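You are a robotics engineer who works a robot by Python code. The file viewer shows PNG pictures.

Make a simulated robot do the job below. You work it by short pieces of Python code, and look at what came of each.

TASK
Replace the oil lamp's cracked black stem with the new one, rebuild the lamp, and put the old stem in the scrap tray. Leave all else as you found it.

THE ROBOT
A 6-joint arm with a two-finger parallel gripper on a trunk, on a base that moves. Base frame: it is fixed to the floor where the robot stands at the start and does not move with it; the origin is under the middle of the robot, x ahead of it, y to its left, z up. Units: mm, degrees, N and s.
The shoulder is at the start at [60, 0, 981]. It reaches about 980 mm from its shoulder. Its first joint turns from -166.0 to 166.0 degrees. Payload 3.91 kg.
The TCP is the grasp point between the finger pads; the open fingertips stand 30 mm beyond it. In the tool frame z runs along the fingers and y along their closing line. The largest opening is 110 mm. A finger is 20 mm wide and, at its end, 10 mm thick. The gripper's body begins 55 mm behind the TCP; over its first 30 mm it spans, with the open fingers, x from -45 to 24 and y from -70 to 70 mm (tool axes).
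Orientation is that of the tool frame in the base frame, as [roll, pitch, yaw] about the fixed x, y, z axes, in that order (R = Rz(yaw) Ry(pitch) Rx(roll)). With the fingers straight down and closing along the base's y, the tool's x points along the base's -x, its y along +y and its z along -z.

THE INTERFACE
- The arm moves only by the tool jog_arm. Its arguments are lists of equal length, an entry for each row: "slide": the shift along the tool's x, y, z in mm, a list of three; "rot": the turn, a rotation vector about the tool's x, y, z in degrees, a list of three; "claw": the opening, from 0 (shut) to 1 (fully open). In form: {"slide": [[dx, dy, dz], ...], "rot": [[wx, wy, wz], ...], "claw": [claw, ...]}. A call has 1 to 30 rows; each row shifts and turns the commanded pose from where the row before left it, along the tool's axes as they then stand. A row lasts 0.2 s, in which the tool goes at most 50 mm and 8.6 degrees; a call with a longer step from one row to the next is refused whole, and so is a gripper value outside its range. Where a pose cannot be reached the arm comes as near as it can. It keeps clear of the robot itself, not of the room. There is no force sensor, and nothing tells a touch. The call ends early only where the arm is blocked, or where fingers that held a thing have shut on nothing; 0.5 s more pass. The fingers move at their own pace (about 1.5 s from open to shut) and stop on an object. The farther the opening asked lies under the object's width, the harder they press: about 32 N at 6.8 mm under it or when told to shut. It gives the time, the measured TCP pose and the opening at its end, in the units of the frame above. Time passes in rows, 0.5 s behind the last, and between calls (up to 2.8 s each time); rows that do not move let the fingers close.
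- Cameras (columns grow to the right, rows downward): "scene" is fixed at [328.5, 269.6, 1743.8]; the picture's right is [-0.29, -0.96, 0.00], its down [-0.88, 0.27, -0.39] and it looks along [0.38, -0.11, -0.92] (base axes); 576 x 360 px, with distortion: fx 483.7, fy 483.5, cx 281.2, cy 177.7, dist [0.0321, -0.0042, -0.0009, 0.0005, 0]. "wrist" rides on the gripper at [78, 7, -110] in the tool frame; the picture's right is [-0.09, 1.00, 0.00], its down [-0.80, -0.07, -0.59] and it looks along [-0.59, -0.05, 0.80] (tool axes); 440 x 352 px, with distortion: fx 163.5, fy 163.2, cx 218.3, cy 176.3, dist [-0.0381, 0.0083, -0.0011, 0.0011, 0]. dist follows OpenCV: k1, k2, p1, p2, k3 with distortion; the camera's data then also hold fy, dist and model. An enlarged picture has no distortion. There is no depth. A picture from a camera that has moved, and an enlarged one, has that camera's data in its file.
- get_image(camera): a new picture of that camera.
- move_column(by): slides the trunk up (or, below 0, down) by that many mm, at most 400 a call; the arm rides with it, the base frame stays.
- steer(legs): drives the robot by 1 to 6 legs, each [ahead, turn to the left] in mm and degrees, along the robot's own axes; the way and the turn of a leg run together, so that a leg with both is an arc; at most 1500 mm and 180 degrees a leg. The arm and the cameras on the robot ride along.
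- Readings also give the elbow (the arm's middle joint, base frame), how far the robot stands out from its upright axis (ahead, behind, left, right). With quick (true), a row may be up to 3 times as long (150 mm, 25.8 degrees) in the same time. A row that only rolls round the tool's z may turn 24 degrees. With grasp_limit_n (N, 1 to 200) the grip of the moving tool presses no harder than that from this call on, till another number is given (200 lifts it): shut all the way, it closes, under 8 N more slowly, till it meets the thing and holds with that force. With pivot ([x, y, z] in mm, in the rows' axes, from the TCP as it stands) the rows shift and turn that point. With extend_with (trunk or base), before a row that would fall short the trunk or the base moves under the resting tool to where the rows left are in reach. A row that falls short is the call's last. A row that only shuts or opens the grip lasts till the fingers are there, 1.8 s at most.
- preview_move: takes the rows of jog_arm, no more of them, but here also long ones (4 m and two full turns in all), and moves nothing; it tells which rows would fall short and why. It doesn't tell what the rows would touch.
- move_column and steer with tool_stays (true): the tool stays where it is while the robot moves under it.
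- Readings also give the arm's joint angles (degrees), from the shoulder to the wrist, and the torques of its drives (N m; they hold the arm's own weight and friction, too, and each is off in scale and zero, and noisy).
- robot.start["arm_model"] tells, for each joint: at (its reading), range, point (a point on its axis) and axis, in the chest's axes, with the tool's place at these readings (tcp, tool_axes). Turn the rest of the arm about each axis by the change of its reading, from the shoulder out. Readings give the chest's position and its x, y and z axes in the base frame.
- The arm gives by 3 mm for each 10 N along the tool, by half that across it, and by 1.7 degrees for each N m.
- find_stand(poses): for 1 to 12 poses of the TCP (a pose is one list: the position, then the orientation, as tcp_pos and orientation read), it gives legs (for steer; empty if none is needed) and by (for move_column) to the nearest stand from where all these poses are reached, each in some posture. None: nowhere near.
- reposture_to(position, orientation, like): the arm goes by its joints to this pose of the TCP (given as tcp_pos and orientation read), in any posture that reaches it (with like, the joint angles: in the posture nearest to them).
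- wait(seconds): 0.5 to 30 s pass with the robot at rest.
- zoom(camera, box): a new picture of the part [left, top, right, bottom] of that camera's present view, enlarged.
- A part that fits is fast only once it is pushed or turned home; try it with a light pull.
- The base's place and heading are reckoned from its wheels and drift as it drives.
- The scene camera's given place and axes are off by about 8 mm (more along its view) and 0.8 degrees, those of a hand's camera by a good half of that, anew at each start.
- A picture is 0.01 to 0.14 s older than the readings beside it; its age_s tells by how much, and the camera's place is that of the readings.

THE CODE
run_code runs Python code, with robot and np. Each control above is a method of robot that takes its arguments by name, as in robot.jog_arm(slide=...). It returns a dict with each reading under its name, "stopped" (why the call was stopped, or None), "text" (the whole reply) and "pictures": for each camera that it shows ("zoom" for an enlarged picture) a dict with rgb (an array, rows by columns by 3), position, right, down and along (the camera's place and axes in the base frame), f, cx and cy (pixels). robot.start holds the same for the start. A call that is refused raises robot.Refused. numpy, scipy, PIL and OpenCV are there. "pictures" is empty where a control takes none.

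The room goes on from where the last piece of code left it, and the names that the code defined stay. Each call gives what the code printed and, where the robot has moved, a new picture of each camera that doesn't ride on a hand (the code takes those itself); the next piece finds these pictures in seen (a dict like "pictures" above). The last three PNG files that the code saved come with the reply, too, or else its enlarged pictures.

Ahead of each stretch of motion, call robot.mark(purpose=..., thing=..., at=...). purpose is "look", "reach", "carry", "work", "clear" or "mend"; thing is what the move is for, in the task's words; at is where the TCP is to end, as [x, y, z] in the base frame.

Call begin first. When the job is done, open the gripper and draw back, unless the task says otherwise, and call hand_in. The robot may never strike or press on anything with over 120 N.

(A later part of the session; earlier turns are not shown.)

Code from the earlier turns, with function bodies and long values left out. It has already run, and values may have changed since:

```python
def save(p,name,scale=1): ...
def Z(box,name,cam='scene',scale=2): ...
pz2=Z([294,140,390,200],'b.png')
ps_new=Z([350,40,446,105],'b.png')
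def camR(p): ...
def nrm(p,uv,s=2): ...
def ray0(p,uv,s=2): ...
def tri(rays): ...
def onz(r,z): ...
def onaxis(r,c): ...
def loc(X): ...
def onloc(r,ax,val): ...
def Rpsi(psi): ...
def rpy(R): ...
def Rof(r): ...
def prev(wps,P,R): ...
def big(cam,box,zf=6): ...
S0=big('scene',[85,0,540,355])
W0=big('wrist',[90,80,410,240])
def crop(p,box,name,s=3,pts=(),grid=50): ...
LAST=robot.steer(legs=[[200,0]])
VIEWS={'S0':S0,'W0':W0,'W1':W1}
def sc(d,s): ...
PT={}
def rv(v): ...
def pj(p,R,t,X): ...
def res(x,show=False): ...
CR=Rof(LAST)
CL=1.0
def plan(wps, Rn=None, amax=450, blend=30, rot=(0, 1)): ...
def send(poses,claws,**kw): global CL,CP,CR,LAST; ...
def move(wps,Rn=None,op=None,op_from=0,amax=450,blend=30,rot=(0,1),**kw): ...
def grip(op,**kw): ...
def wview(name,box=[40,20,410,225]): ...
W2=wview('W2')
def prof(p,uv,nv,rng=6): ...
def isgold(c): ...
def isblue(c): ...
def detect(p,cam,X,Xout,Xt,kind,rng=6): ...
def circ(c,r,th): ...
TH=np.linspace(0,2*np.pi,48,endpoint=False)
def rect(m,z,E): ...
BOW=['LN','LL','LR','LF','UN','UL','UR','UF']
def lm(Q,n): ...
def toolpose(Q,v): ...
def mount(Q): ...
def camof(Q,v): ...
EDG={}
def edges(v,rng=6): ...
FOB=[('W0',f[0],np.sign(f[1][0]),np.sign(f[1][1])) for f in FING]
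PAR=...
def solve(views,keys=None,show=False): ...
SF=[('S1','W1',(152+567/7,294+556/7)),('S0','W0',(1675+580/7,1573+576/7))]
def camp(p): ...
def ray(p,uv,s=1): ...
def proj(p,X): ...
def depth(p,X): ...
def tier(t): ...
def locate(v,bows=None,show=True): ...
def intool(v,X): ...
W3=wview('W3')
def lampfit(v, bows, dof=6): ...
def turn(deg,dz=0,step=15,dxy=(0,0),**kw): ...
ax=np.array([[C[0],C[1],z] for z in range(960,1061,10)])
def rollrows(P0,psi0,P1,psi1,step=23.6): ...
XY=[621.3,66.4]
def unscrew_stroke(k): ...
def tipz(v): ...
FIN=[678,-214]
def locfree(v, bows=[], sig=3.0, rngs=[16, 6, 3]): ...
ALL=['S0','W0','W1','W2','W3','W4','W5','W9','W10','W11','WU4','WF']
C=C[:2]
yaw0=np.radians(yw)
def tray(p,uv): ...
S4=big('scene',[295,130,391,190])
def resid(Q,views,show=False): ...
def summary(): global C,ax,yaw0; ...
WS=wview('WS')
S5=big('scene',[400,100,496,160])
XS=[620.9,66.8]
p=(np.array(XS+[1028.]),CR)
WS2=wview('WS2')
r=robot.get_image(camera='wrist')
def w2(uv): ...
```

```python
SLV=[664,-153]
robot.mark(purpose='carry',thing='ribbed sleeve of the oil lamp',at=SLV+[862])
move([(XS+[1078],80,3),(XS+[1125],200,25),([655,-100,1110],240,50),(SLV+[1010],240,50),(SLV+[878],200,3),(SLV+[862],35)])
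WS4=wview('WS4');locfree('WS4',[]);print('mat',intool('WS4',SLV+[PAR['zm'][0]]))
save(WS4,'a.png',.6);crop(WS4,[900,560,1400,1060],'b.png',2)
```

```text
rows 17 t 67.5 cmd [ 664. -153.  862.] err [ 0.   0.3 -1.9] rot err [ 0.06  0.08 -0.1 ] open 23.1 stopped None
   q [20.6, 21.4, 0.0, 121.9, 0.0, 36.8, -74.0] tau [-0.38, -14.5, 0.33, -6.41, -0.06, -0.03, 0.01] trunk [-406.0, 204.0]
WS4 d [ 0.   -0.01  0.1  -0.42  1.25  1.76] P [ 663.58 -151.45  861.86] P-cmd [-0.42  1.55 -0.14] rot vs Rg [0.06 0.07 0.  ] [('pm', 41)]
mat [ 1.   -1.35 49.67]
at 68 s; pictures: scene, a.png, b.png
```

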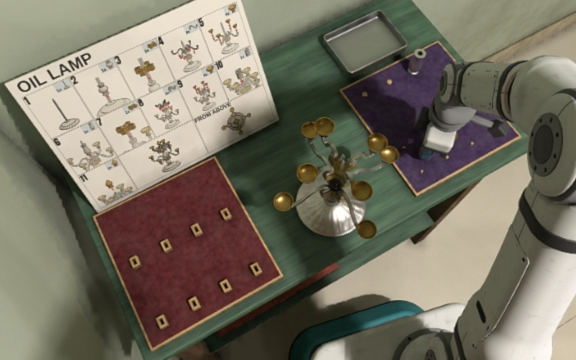

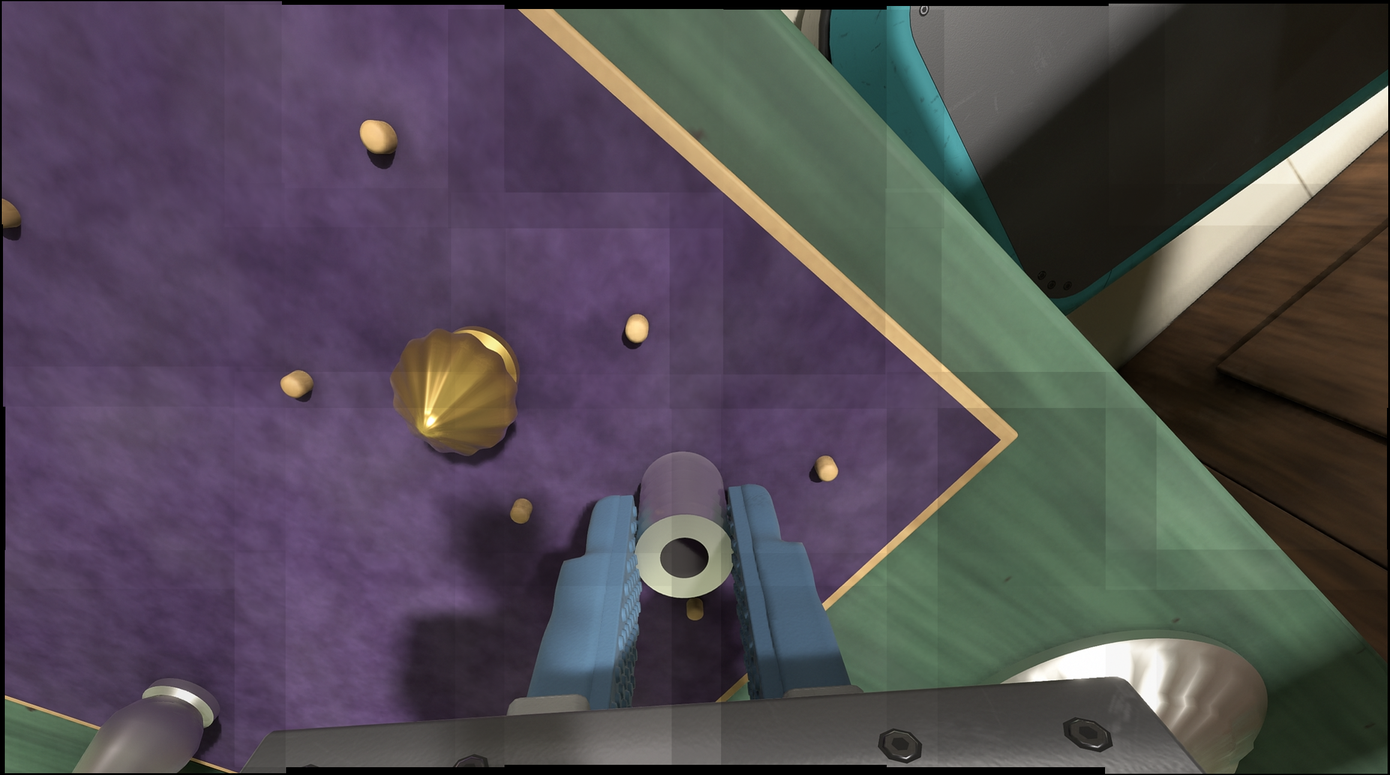

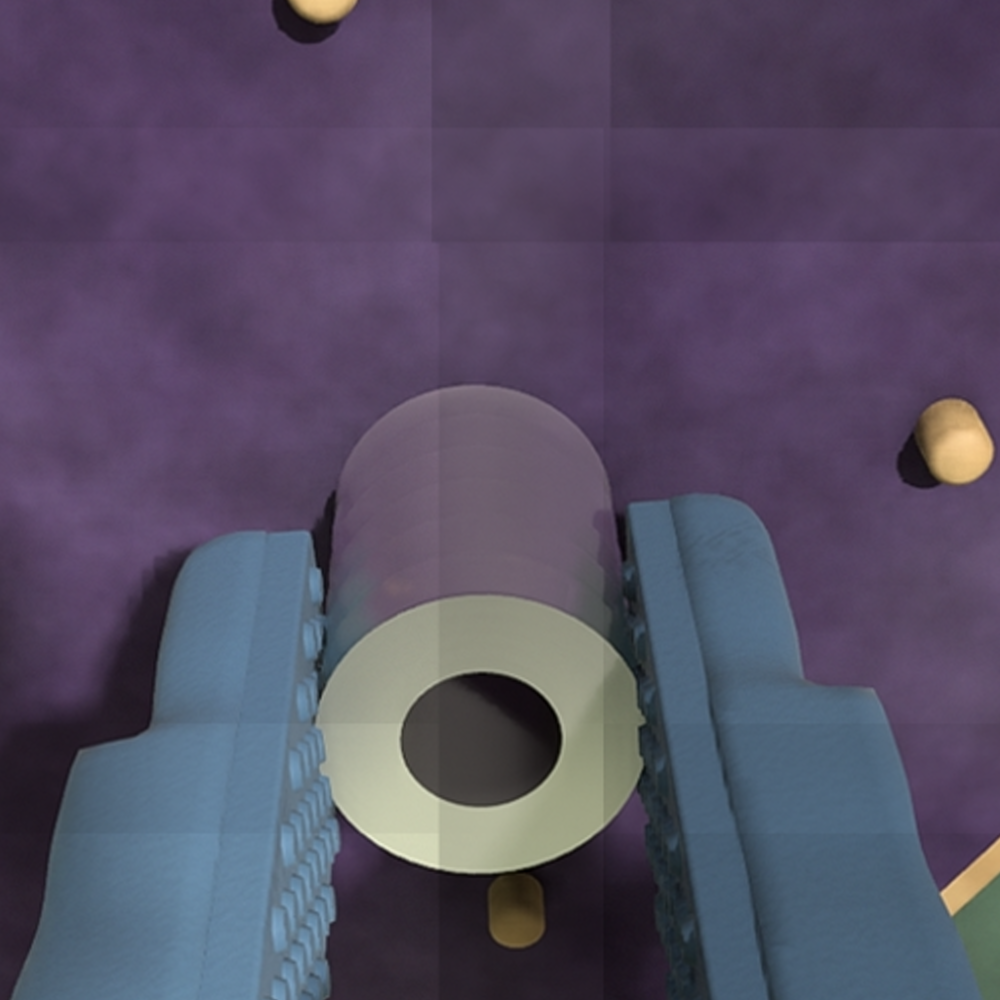

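```python
S6=big('scene',[295,135,391,195]);VIEWS['S6']=S6;save(S6,'a.png',2)
robot.mark(purpose='clear',thing='ribbed sleeve of the oil lamp',at=SLV+[862])
grip(50)
robot.mark(purpose='reach',thing='upper hub of the oil lamp',at=XS+[992])
move([(SLV+[890],120,3),(SLV+[1030],240,50),([655,-100,1095],240,50),(XS+[1088],240,28),(XS+[1045],120,3),(XS+[992.5],80)])
WH=wview('WH');locfree('WH',BOW);print(intool('WH',[C[0],C[1],968]))
crop(WH,[850,560,1450,1160],'b.png',1.8,proj(WH,ax))
```

```text
rows 1 t 68.3 cmd [ 664. -153.  862.] err [ 0.3  0.3 -2.2] rot err [ 0.12  0.16 -0.1 ] open 50.0 stopped None
   q [20.6, 21.5, 0.0, 121.8, 0.0, 36.9, -74.0] tau [-0.31, -15.4, 0.44, -5.97, -0.03, 0.0, -0.05] trunk [-406.0, 204.0]
rows 16 t 71.9 cmd [620.9  66.8 992.5] err [ 1.  -0.8 -3.3] rot err [ 0.04  0.22 -0.1 ] open 50.0 stopped None
   q [-10.4, 1.0, 0.0, 124.7, 0.1, 54.4, -42.9] tau [-0.52, -9.57, 0.45, -7.44, -0.07, -0.03, -0.03] trunk [-406.0, 204.0]
WH d [-0.01 -0.06  0.09 -0.95  0.43  1.17] P [620.95  66.43 990.37] P-cmd [ 0.05 -0.37 -2.13] rot vs Rg [ 0.03  0.16 -0.01] [('LN', 44), ('LL', 11), ('LR', 42), ('UN', 28), ('UR', 32), ('pm', 38), ('rm', 30)]
[-0.91 -0.71 22.37]
at 72 s; pictures: scene, a.png, b.png
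```

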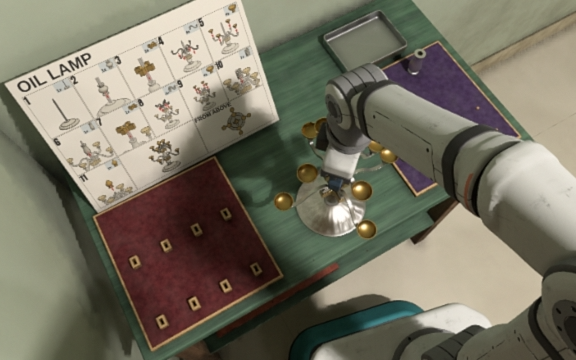

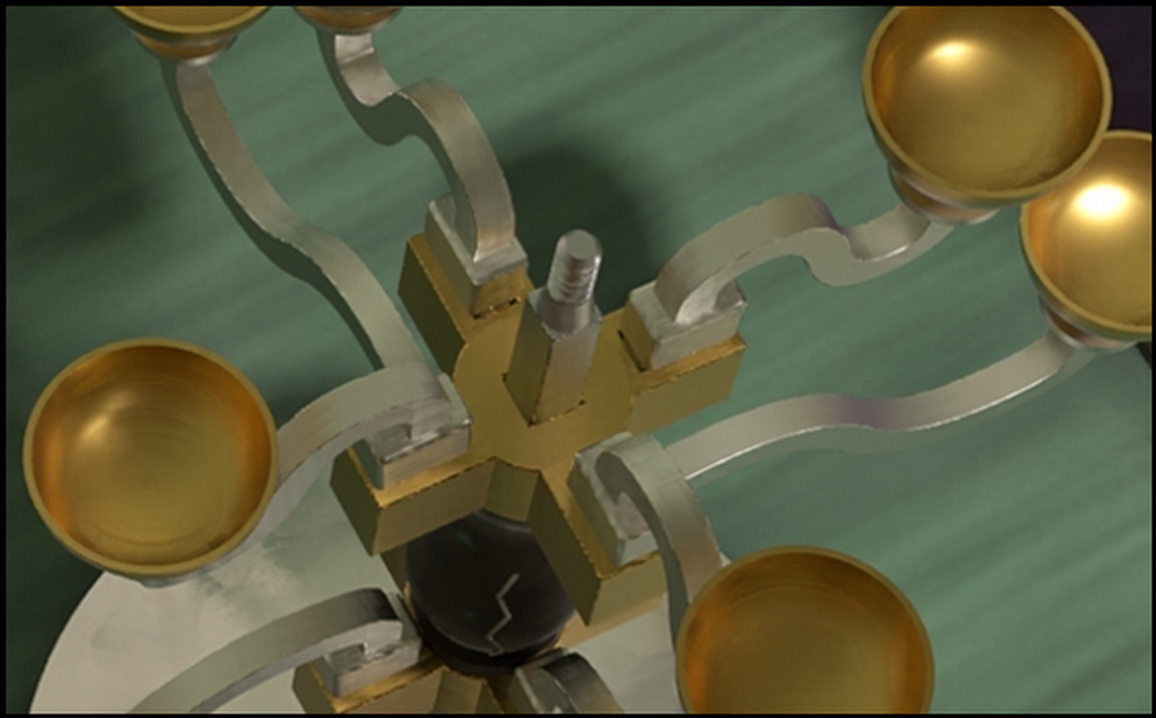

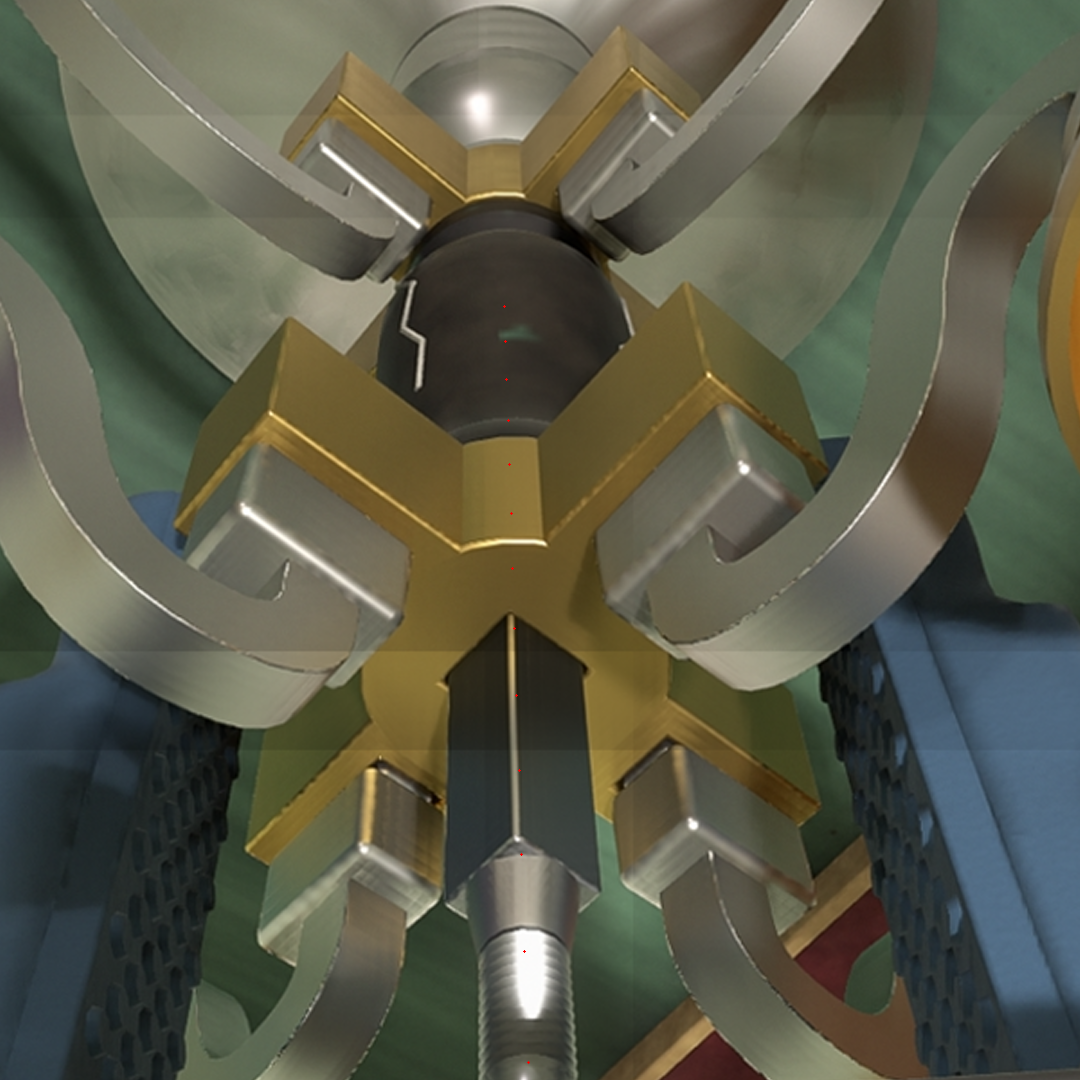

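```python
XH=[621.7,66.8]
robot.mark(purpose='work',thing='upper hub of the oil lamp',at=XH+[1001])
p=(np.array(XH+[993.]),CR)
send([p,p],[CL,0],grasp_limit_n=35)
WH2=wview('WH2');locfree('WH2',BOW);print(intool('WH2',[C[0],C[1],968]))
crop(WH2,[850,560,1450,1160],'a.png',1.8,proj(WH2,ax))
LOW=BOW[:4];UP=BOW[4:]
if 31<LAST['opening']<39:
    move([(XH+[1001],25)])
    WH3=wview('WH3');locfree('WH3',LOW);print(intool('WH3',[C[0],C[1],975]))
    crop(WH3,[850,560,1450,1160],'b.png',1.8,proj(WH3,ax))
```

```text
rows 2 t 73.1 cmd [621.7  66.8 993. ] err [ 0.2 -1.4 -0.7] rot err [ 0.12  0.16 -0.1 ] open 38.1 stopped None
   q [-10.4, 1.0, 0.0, 124.5, 0.1, 54.6, -43.0] tau [-0.37, -8.94, 0.37, -7.48, -0.09, -0.02, -0.05] trunk [-406.0, 204.0]
WH2 d [-0.08 -0.04  0.08 -0.2   0.88 -0.45] P [621.7   66.28 991.85] P-cmd [ 0.   -0.52 -1.15] rot vs Rg [ 0.04  0.12 -0.02] [('LN', 45), ('LL', 19), ('LR', 42), ('LF', 20), ('UN', 29), ('UR', 31), ('pm', 42), ('rm', 35)]
[-0.56 -0.01 23.85]
rows 2 t 73.8 cmd [ 621.7   66.8 1001. ] err [ 0.3  0.2 -3.4] rot err [ 0.04  0.22 -0.1 ] open 38.1 stopped None
   q [-10.5, 0.6, 0.0, 123.9, 0.1, 55.7, -42.9] tau [-0.29, -11.25, 0.26, -9.7, -0.01, -0.03, -0.06] trunk [-406.0, 204.0]
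WH3 d [-0.01 -0.04  0.06 -0.07 -0.38  0.3 ] P [621.93  66.62 997.9 ] P-cmd [ 0.23 -0.18 -3.1 ] rot vs Rg [ 0.03  0.18 -0.04] [('LN', 45), ('LL', 19), ('LR', 44), ('LF', 20), ('pm', 40), ('rm', 32)]
[-0.17 -0.05 22.9 ]
at 74 s; pictures: scene, a.png, b.png
```

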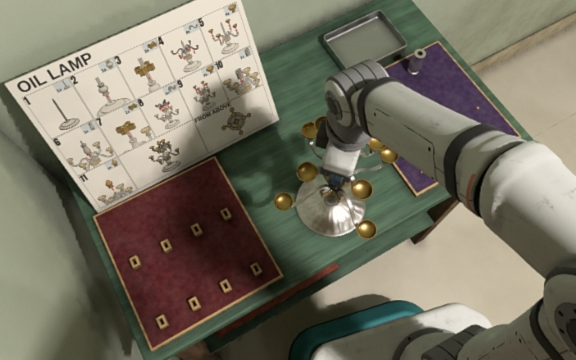

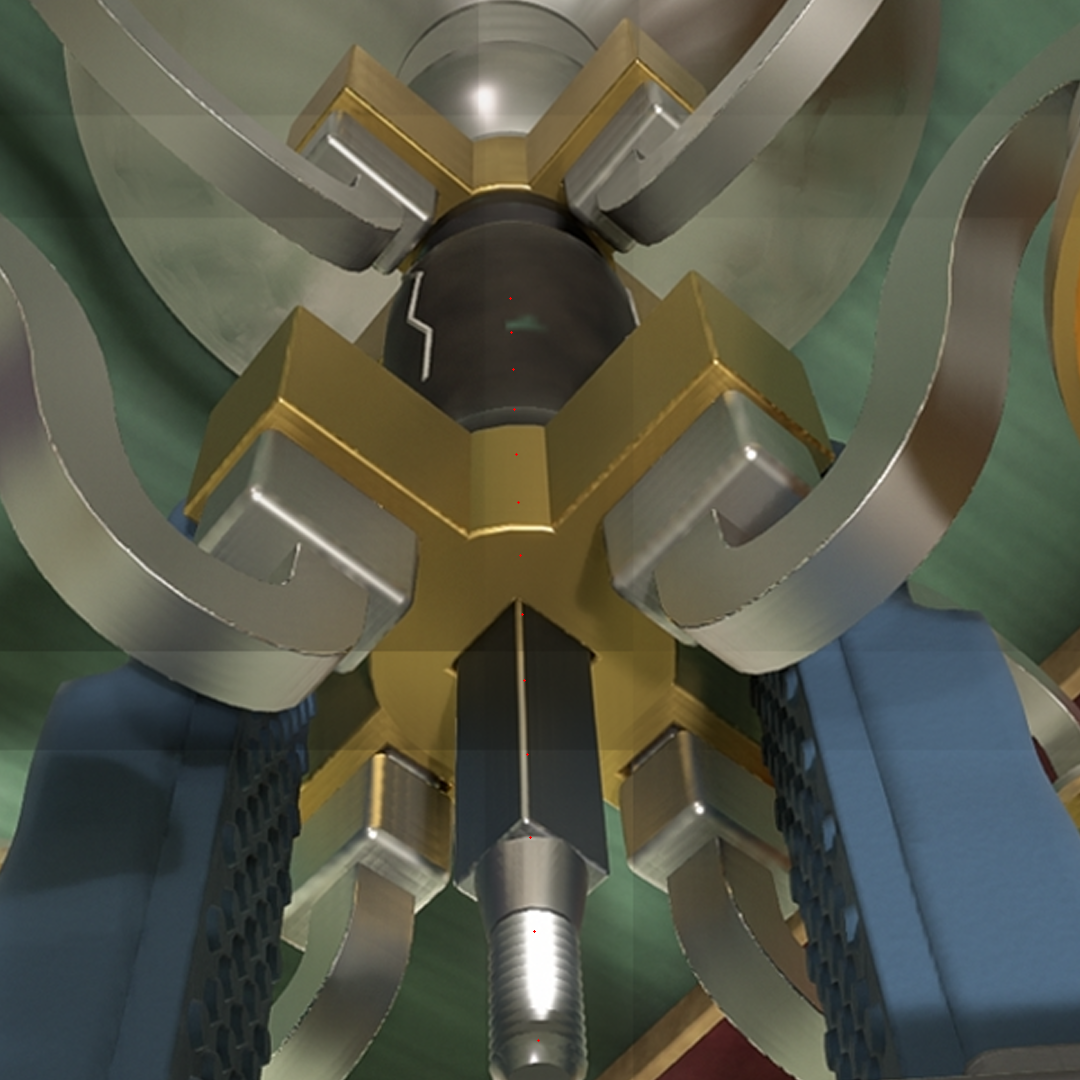

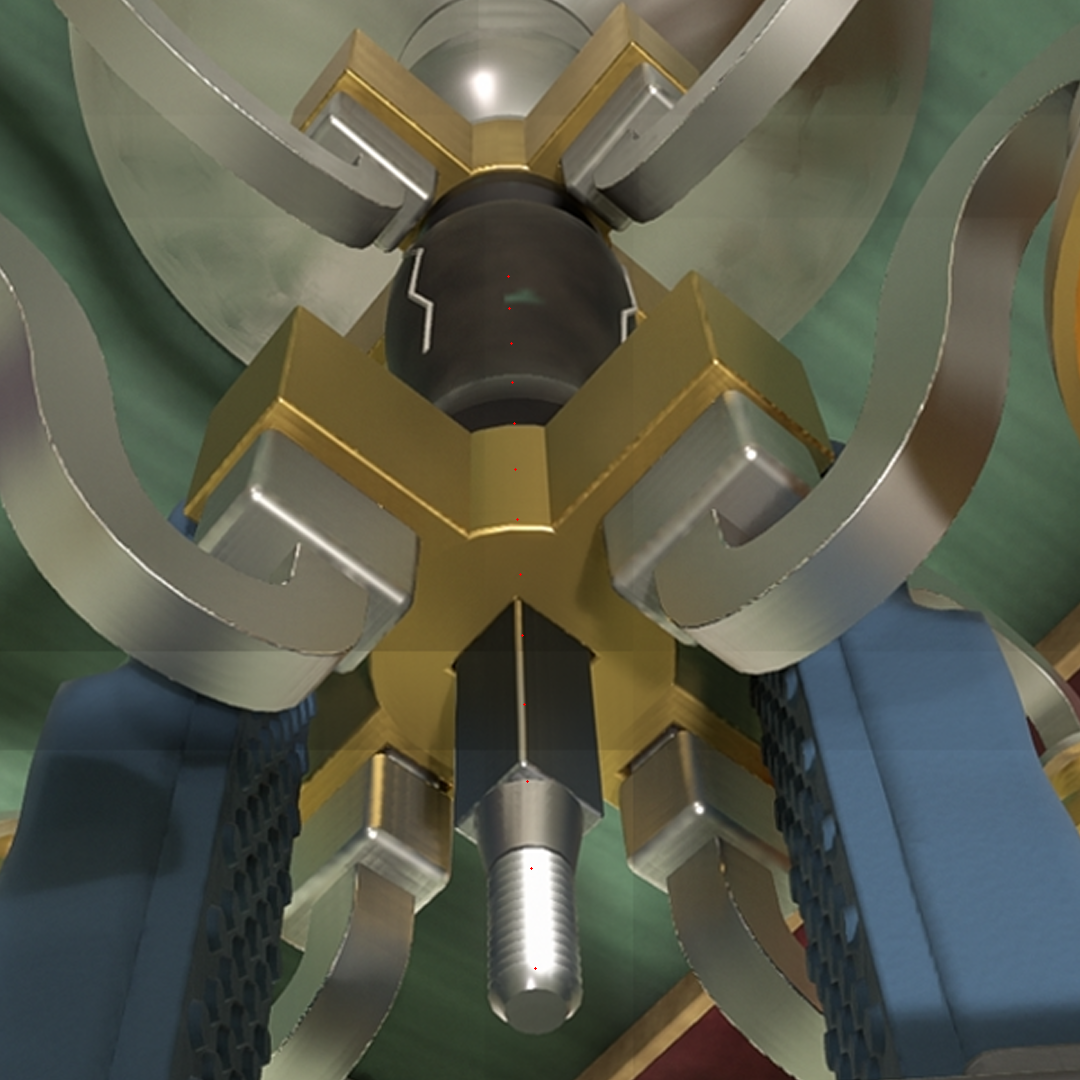

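```python
HUB=[778,-135]
robot.mark(purpose='carry',thing='upper hub of the oil lamp',at=HUB+[846.5])
move([(XH+[1066],55,3),(XH+[1115],150,30),(HUB+[1090],180,70),(HUB+[864],180,3),(HUB+[846.5],30)],amax=300)
WH4=wview('WH4');locfree('WH4',[]);print('mat',intool('WH4',HUB+[PAR['zm'][0]]))
save(WH4,'a.png',.6);crop(WH4,[850,560,1450,1160],'b.png',1.8)
S7=big('scene',[295,145,391,205]);VIEWS['S7']=S7;save(S7,'c.png',2)
```

```text
rows 26 t 79.5 cmd [ 778.  -135.   846.5] err [ 1.6  0.4 -2.1] rot err [ 0.04  0.22 -0.1 ] open 38.1 stopped None
   q [14.4, 33.9, 0.0, 102.5, 0.0, 43.8, -67.8] tau [-0.1, -22.91, 0.44, -8.36, -0.06, 0.04, -0.04] trunk [-406.0, 204.0]
WH4 d [-0.   -0.04  0.06 -1.06  1.77  0.9 ] P [ 778.54 -132.83  845.3 ] P-cmd [ 0.54  2.17 -1.2 ] rot vs Rg [ 0.04  0.18 -0.04] [('pm', 30)]
mat [ 2.01 -0.97 33.11]
at 79 s; pictures: scene, a.png, b.png, c.png
```

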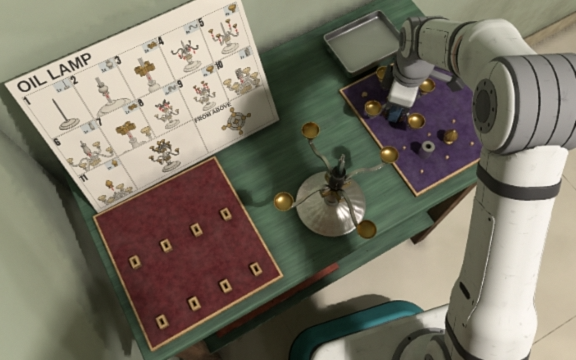

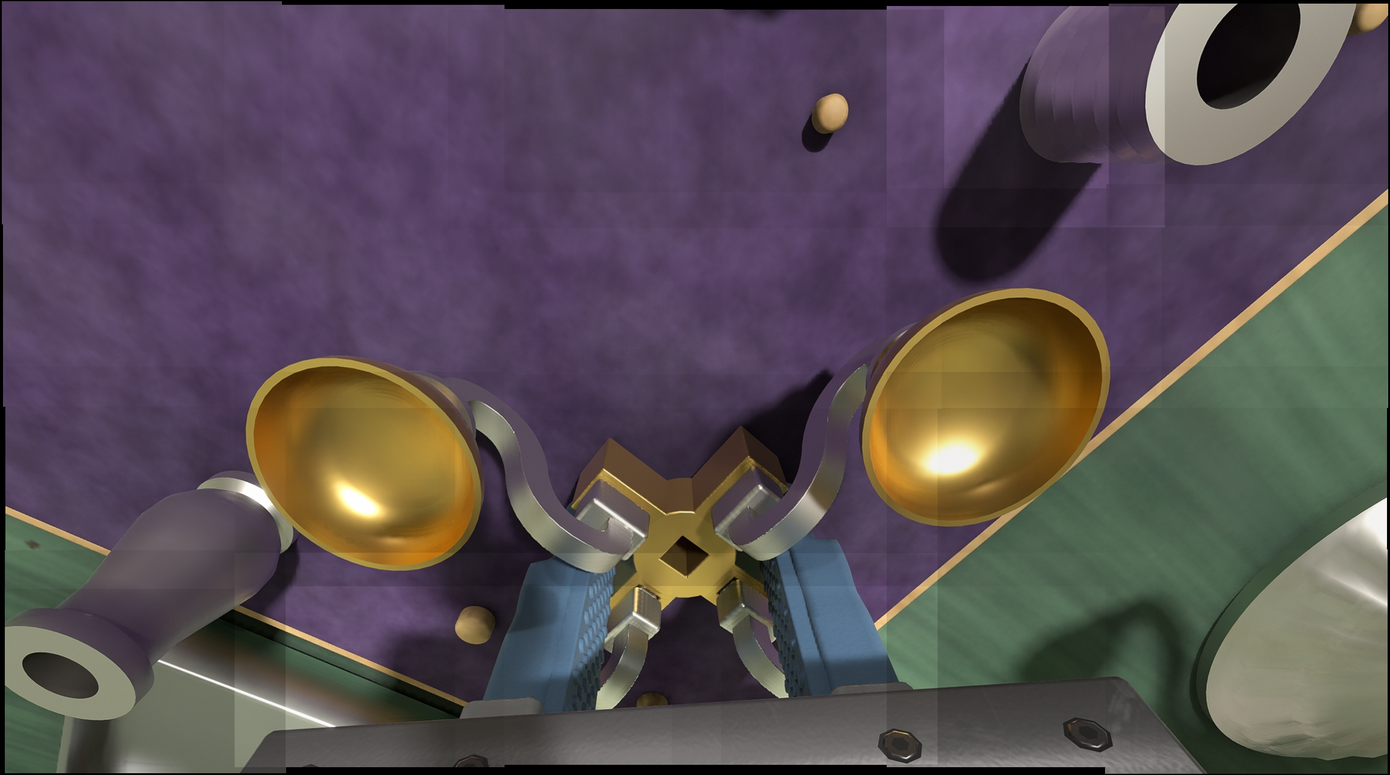

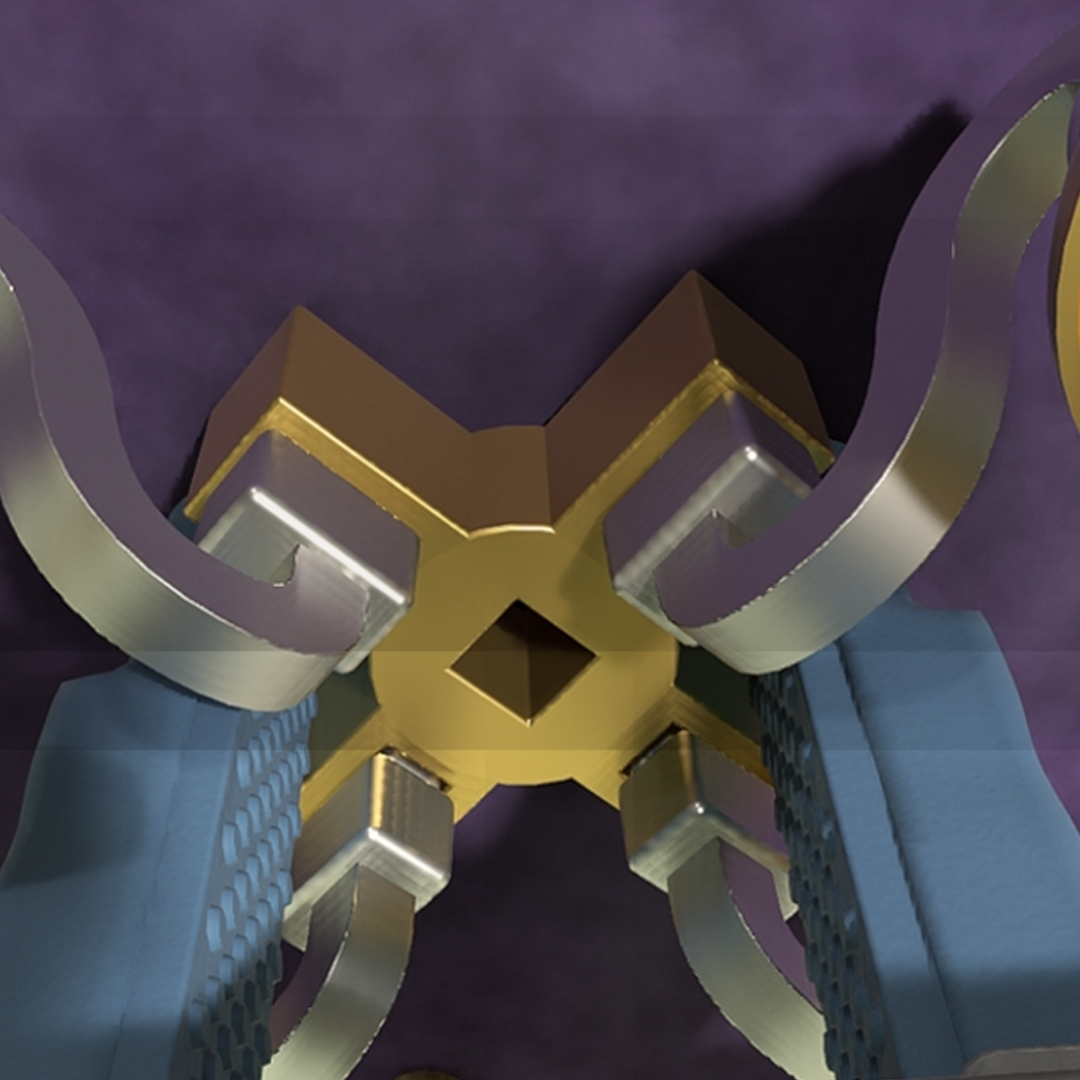

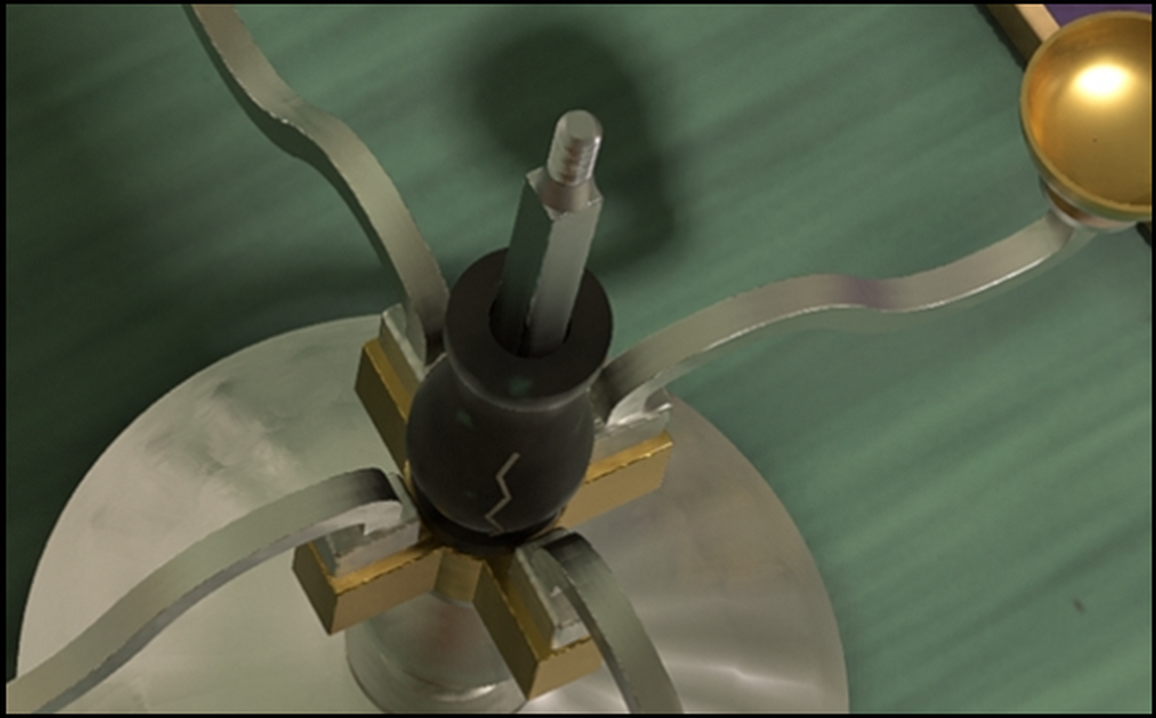

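```python
def h2(uv): return (850+uv[0]/1.8,560+uv[1]/1.8)
# hub corners: triangulate from the views taken while it sat on the lamp
cR=tri([ray(WS,w2((272,185))),ray(WH,h2((290,317))),ray(W3,w2((284,104))),ray(pz2,(739,333),2)]);print(cR,loc(cR[0]))
for z in (33,34,35):
    a,b=[onz(tray(WH4,h2(uv)),z) for uv in [(299,306),(694,271)]];print(z,a,b,np.linalg.norm(a-b))
for z in (14,15):
    a,b=[onz(tray(WH4,h2(uv)),z) for uv in [(281,397),(716,360)]];print(z,a,b,np.linalg.norm(a-b))
    print([onz(tray(WH4,h2(uv)),z)[:2] for uv in [(519,598),(598,657),(529,723),(449,670)]])
PT['WH4']=sc(dict(p6=(833,110),b2=(473,628)),.6)
for n in PT['WH4']: print(n,proj(WH4,lm(PAR,n)),PT['WH4'][n])
tt=np.linspace(-.985,.985,120);on=np.ones(120)
RE=np.r_[np.c_[tt,on],np.c_[tt,-on],np.c_[on,tt],np.c_[-on,tt]];RET=RE+.003*np.r_[np.tile([1,0],(240,1)),np.tile([0,1],(240,1))]
WH5=wview('WH5',[0,0,440,225]);PAR['dWH5']=PAR['dWH4'].copy();locfree('WH5',[]);print('mat',intool('WH5',HUB+[PAR['zm'][0]]))
S8=big('scene',[355,75,451,135]);VIEWS['S8']=S8
R2,P2=toolpose(PAR,'WH2');R5,P5=toolpose(PAR,'WH5')
pts=np.vstack([proj(S8,(circ(PAR[b],PAR['rb'][0],TH)-P2)@R2@R5.T+P5) for b in UP])
crop(S8,[0,0,576,360],'a.png',2.4,pts);save(WH5,'b.png',.5)
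```

```text
(array([619.55,  37.03, 961.14]), [0.06, 0.17, 0.13, 0.1]) [ -6.59 -29.07 961.14]
33 [ 23.83 -16.23  33.  ] [23.84 16.17 33.  ] 32.398790658775155
34 [ 23.44 -16.37  34.  ] [23.45 16.26 34.  ] 32.63214698948166
35 [ 23.05 -16.52  35.  ] [23.06 16.34 35.  ] 32.86550332018819
14 [ 24.54 -15.84  14.  ] [24.52 15.95 14.  ] 31.792675479658065
[array([5.83, 0.14]), array([-0.31,  6.06]), array([-6.32, -0.  ]), array([-0.45, -6.08])]
15 [ 24.09 -16.01  15.  ] [24.07 16.05 15.  ] 32.05797198199194
[array([5.22, 0.11]), array([-0.96,  6.08]), array([-7.03, -0.04]), array([-1.11, -6.16])]
p6 [[1386.69  179.61]] (1388.6666666666667, 183.66666666666669)
b2 [[ 785.09 1046.69]] (788.6666666666667, 1047.0)
WH5 d [ 0.02 -0.06  0.08 -1.1   1.8   0.9 ] P [ 778.5 -132.8  845.3] P-cmd [ 0.5  2.2 -1.2] rot vs Rg [ 0.06  0.16 -0.02] [('pm', 112)]
mat [ 2.03 -1.02 33.11]
at 79 s; pictures: a.png, b.png
```

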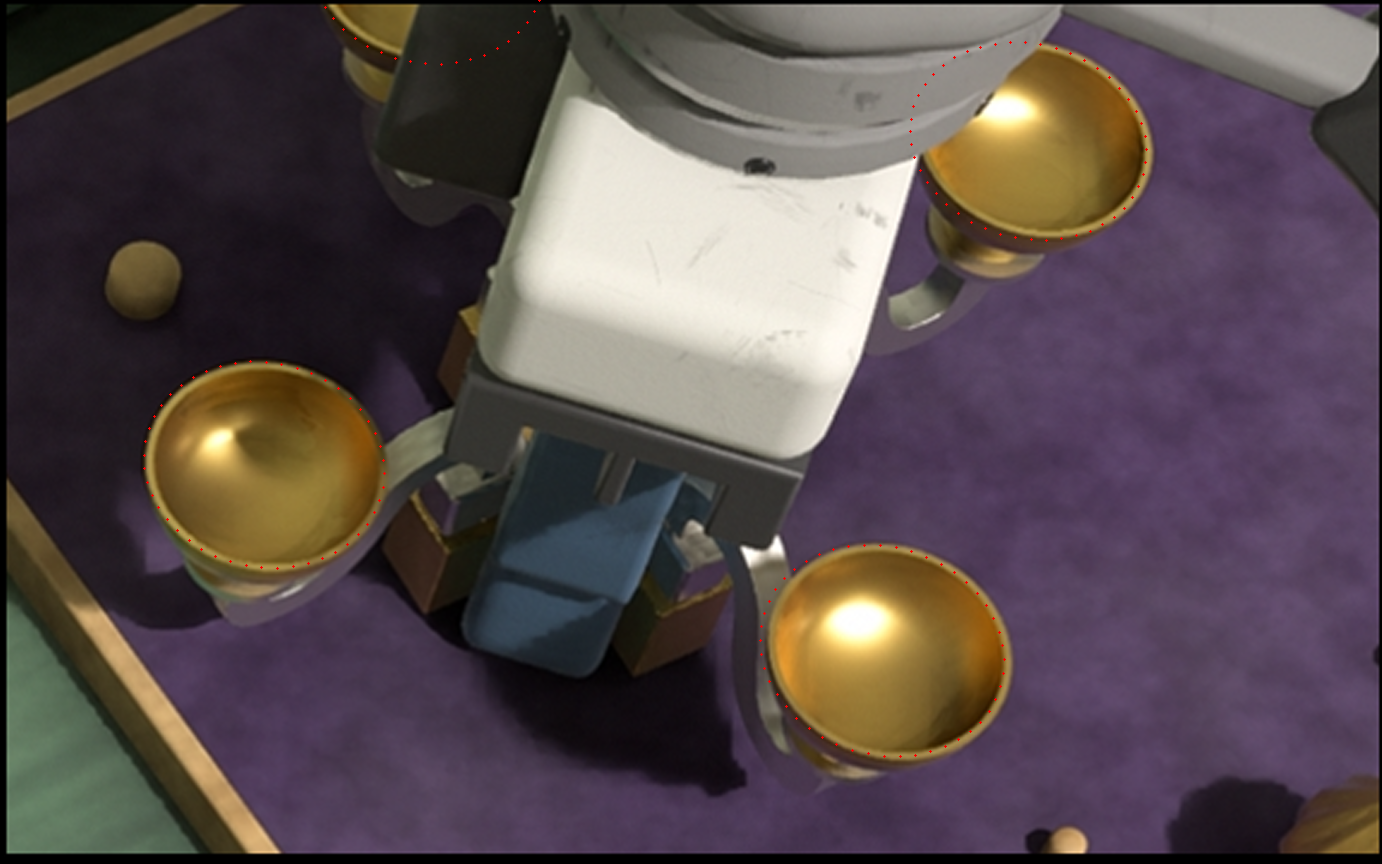

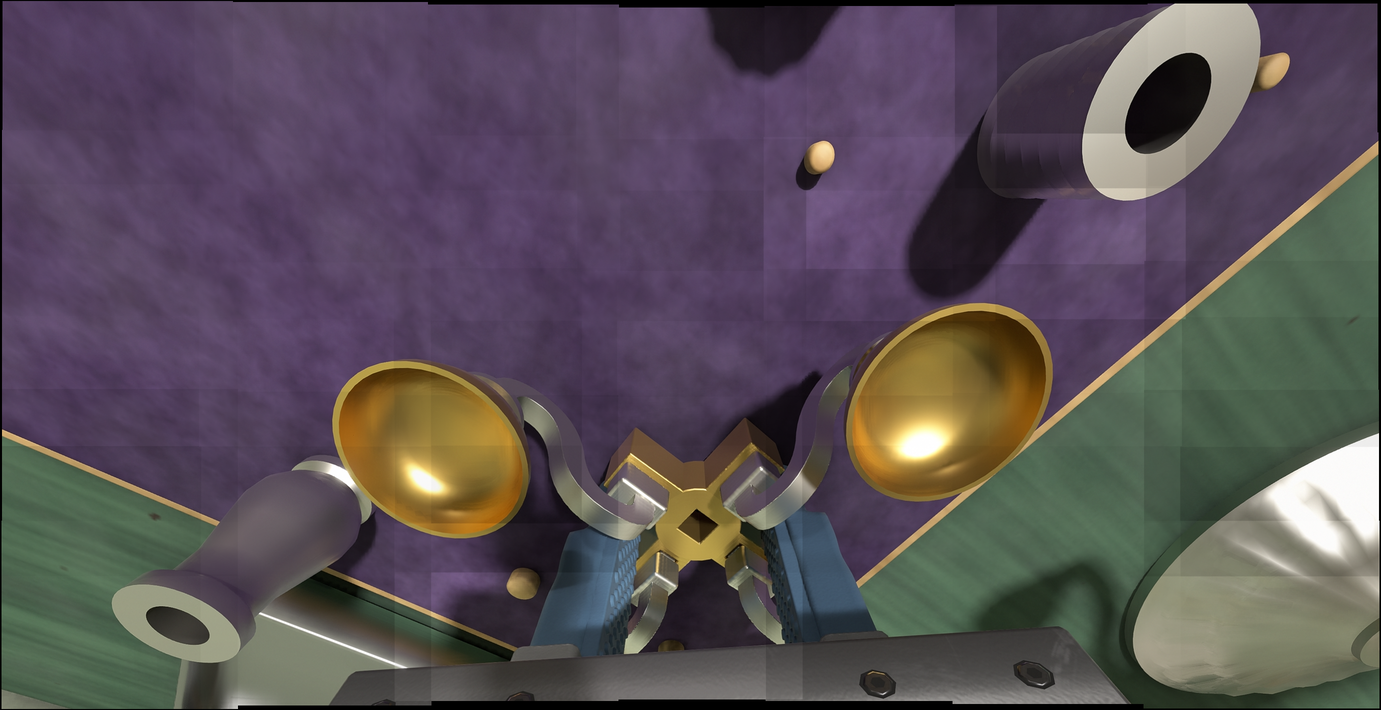

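```python
robot.mark(purpose='carry',thing='upper hub of the oil lamp',at=HUB+[842.8])
move([(HUB+[842.8],15)])
WH6=wview('WH6');locfree('WH6',[]);print('mat',intool('WH6',HUB+[PAR['zm'][0]]))
crop(WH6,[850,560,1450,1160],'b.png',1.8)
for nm,rs in [('hub top',[ray(WS,w2((258,257))),ray(WH,h2((271,409))),ray(pz2,(752,278),2)]),('low hub top R',[ray(WH,h2((338,94))),ray(S7,(671,436),2)]),('low hub bot R',[ray(WH,h2((348,53))),ray(S7,(661,487),2)]),('low hub top N',[ray(WH,h2((632,67))),ray(S7,(604,632),2)]),
  ('new top',[ray(WH5,(177,625),.5),ray(ps_new,(818,148),2)]),('sleeve top',[ray(WH5,(1168,104),.5)]*1+[ray(WS4,w2((481,739)))])]:
    X,e=tri(rs);print(nm,X,loc(X),e)
print('old top',onaxis(ray(S7,(529,322),2),C))
for uv,w in [((529,322),168),((501,440),190)]:
    X=onaxis(ray(S7,uv,2),C);print(X,w/2/S7['f']*depth(S7,X))
NT=tri([ray(WH5,(177,625),.5),ray(ps_new,(818,148),2)])[0]
for uv,w in [((818,148),126),((763,290),147),((742,335),120)]:
    X=onaxis(ray(ps_new,uv,2),NT);print(X,w/2/ps_new['f']*depth(ps_new,X))
print('tray rim',tri([ray(S0,(795,218),.5),ray(W2,(297,556),.75)]),tri([ray(S0,(714,107),.5),ray(W2,(250,701),.75)]))
print('tray floor corner',tri([ray(S0,(730,128),.5),ray(W2,(254,679),.75)]))
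print('table speck',tri([ray(S0,(989,134),.5),ray(WH5,(154,516),.5)]),tri([ray(S0,(684,777),.5),ray(W0,(1032,348))]))
print([onz(ray(S0,uv,.5),826) for uv in [(795,218),(714,107),(877,32),(963,130)]])
```

```text
rows 2 t 80.1 cmd [ 778.  -135.   842.8] err [1.1 0.4 0.6] rot err [ 0.06  0.08 -0.1 ] open 38.1 stopped None
   q [14.4, 34.1, 0.0, 102.6, 0.0, 43.5, -67.8] tau [-0.4, -20.16, 0.36, -5.85, 0.06, 0.25, -0.06] trunk [-406.0, 204.0]
WH6 d [-0.04 -0.04  0.08 -0.73  1.57  1.  ] P [ 778.37 -133.03  844.4 ] P-cmd [0.37 1.97 1.6 ] rot vs Rg [ 0.02  0.04 -0.02] [('pm', 91)]
mat [ 1.79 -0.91 32.21]
hub top [619.98  37.17 977.89] [ -6.14 -29.   977.89] [0.17, 0.5, 0.66]
low hub top R [620.15  37.14 898.85] [ -5.97 -29.05 898.85] [0.57, 0.57]
low hub bot R [619.49  37.12 881.5 ] [ -6.63 -28.97 881.5 ] [0.22, 0.22]
low hub top N [594.63  57.19 895.39] [-28.44  -5.62 895.39] [0.14, 0.14]
new top [ 862.17 -211.58  873.71] [ 198.82 -309.22  873.71] [0.31, 0.31]
sleeve top [ 664.24 -150.52  847.14] [  11.39 -221.03  847.14] [0.14, 0.14]
old top [621.93  66.63 959.34]
[621.93  66.63 959.34] 24.027512143995093
[621.71  66.3  915.75] 28.484746598141356
[ 862.08 -211.68  874.15] 24.26376597861726
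[ 861.67 -212.15  829.18] 29.44146627870074
[ 861.97 -211.81  813.79] 24.35303057132427
tray rim (array([888.08, -71.6 , 826.68]), [0.25, 0.25]) (array([1005.69,  -49.85,  821.53]), [0.18, 0.18])
tray floor corner (array([977.85, -52.88, 829.83]), [0.67, 0.67])
table speck (array([ 932.54, -252.  ,  800.94]), [0.45, 0.45]) (array([522.81, 136.4 , 800.45]), [0.05, 0.05])
[array([888.7 , -72.07, 826.  ]), array([1002.46,  -48.49,  826.  ]), array([1033.27, -194.24,  826.  ]), array([ 925.66, -221.32,  826.  ])]
at 80 s; pictures: scene, b.png
```

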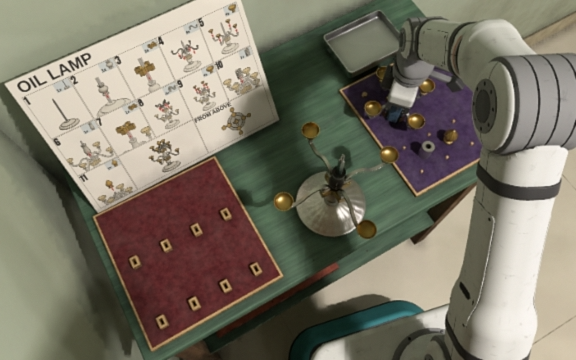

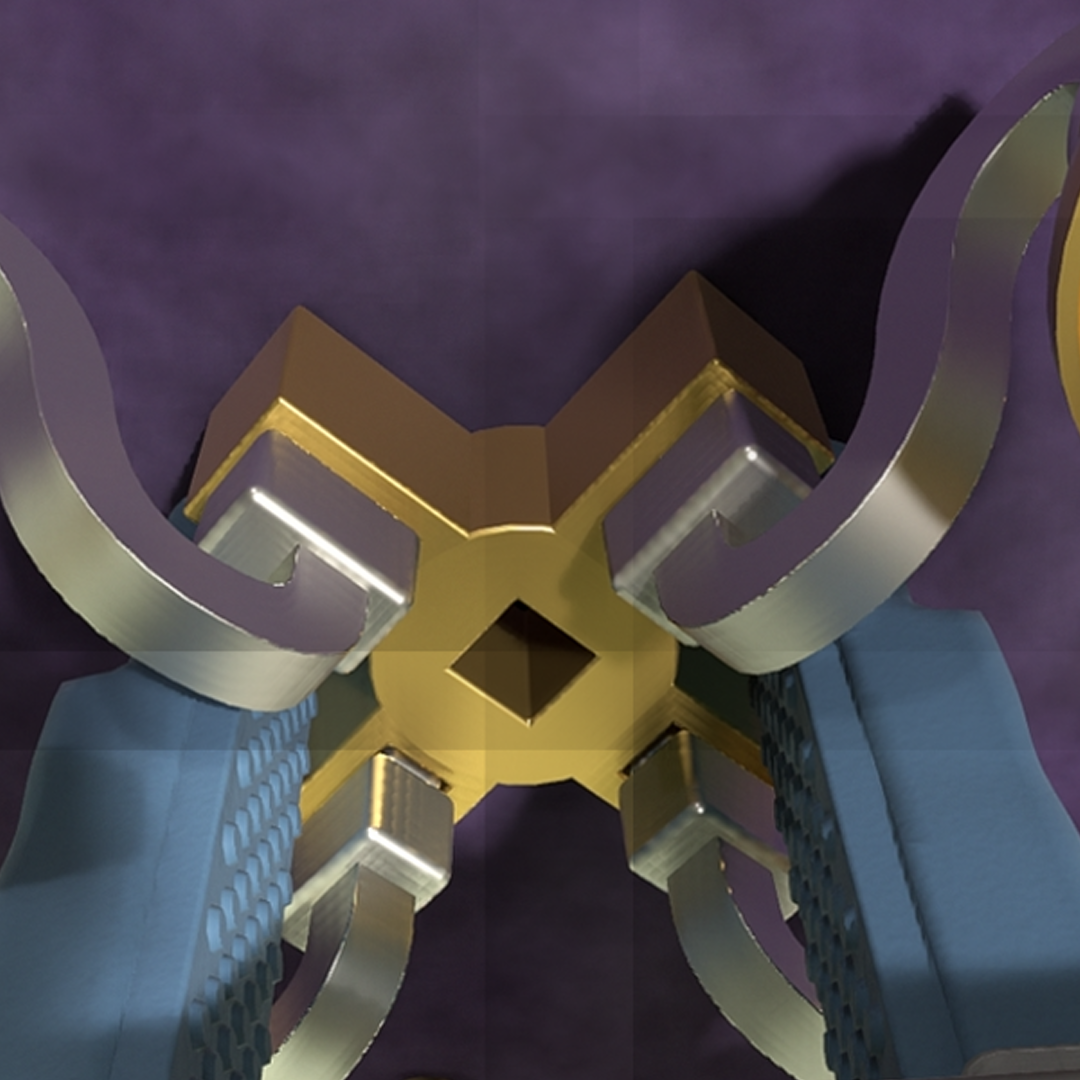

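```python
robot.mark(purpose='clear',thing='upper hub of the oil lamp',at=HUB+[844])
p=(np.array(HUB+[844.3]),CR)
send([p,p],[50/110]*2)
robot.mark(purpose='reach',thing='cracked black stem',at=[621.9,67,979.5])
XO=[621.9,67.0]
move([(HUB+[905],90,3),(HUB+[1095],240,80),(XO+[1095],240,35),(XO+[1045],140,3),(XO+[979.5],100)],op=42,op_from=.5)
WO=wview('WO');locfree('WO',LOW);print(intool('WO',[C[0],C[1],957]))
crop(WO,[850,560,1450,1160],'b.png',1.8,proj(WO,ax));save(WO,'a.png',.6)
```

```text
rows 2 t 80.8 cmd [ 778.  -135.   844.3] err [ 1.2  1.1 -2. ] rot err [ 0.06  0.08 -0.1 ] open 50.0 stopped None
   q [14.4, 34.1, 0.0, 102.8, 0.0, 43.3, -67.8] tau [-0.31, -19.68, 0.28, -6.23, -0.06, -0.03, -0.04] trunk [-406.0, 204.0]
rows 19 t 85.1 cmd [621.9  67.  979.5] err [ 0.7 -0.2 -1.6] rot err [ 0.02 -0.14  0.1 ] open 42.0 stopped None
   q [-10.5, 2.1, 0.0, 125.6, -0.1, 52.2, -42.7] tau [-0.6, -9.45, 0.24, -7.44, -0.11, -0.07, 0.0] trunk [-406.0, 204.0]
WO d [-0.1   0.06 -0.17 -0.25 -0.33  0.56] P [622.35  66.47 978.46] P-cmd [ 0.45 -0.53 -1.04] rot vs Rg [-0.08 -0.08 -0.07] [('LN', 41), ('LL', 10), ('LR', 42), ('LF', 13), ('pm', 116), ('rm', 100)]
[-0.01  0.49 21.46]
at 85 s; pictures: scene, b.png, a.png
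```

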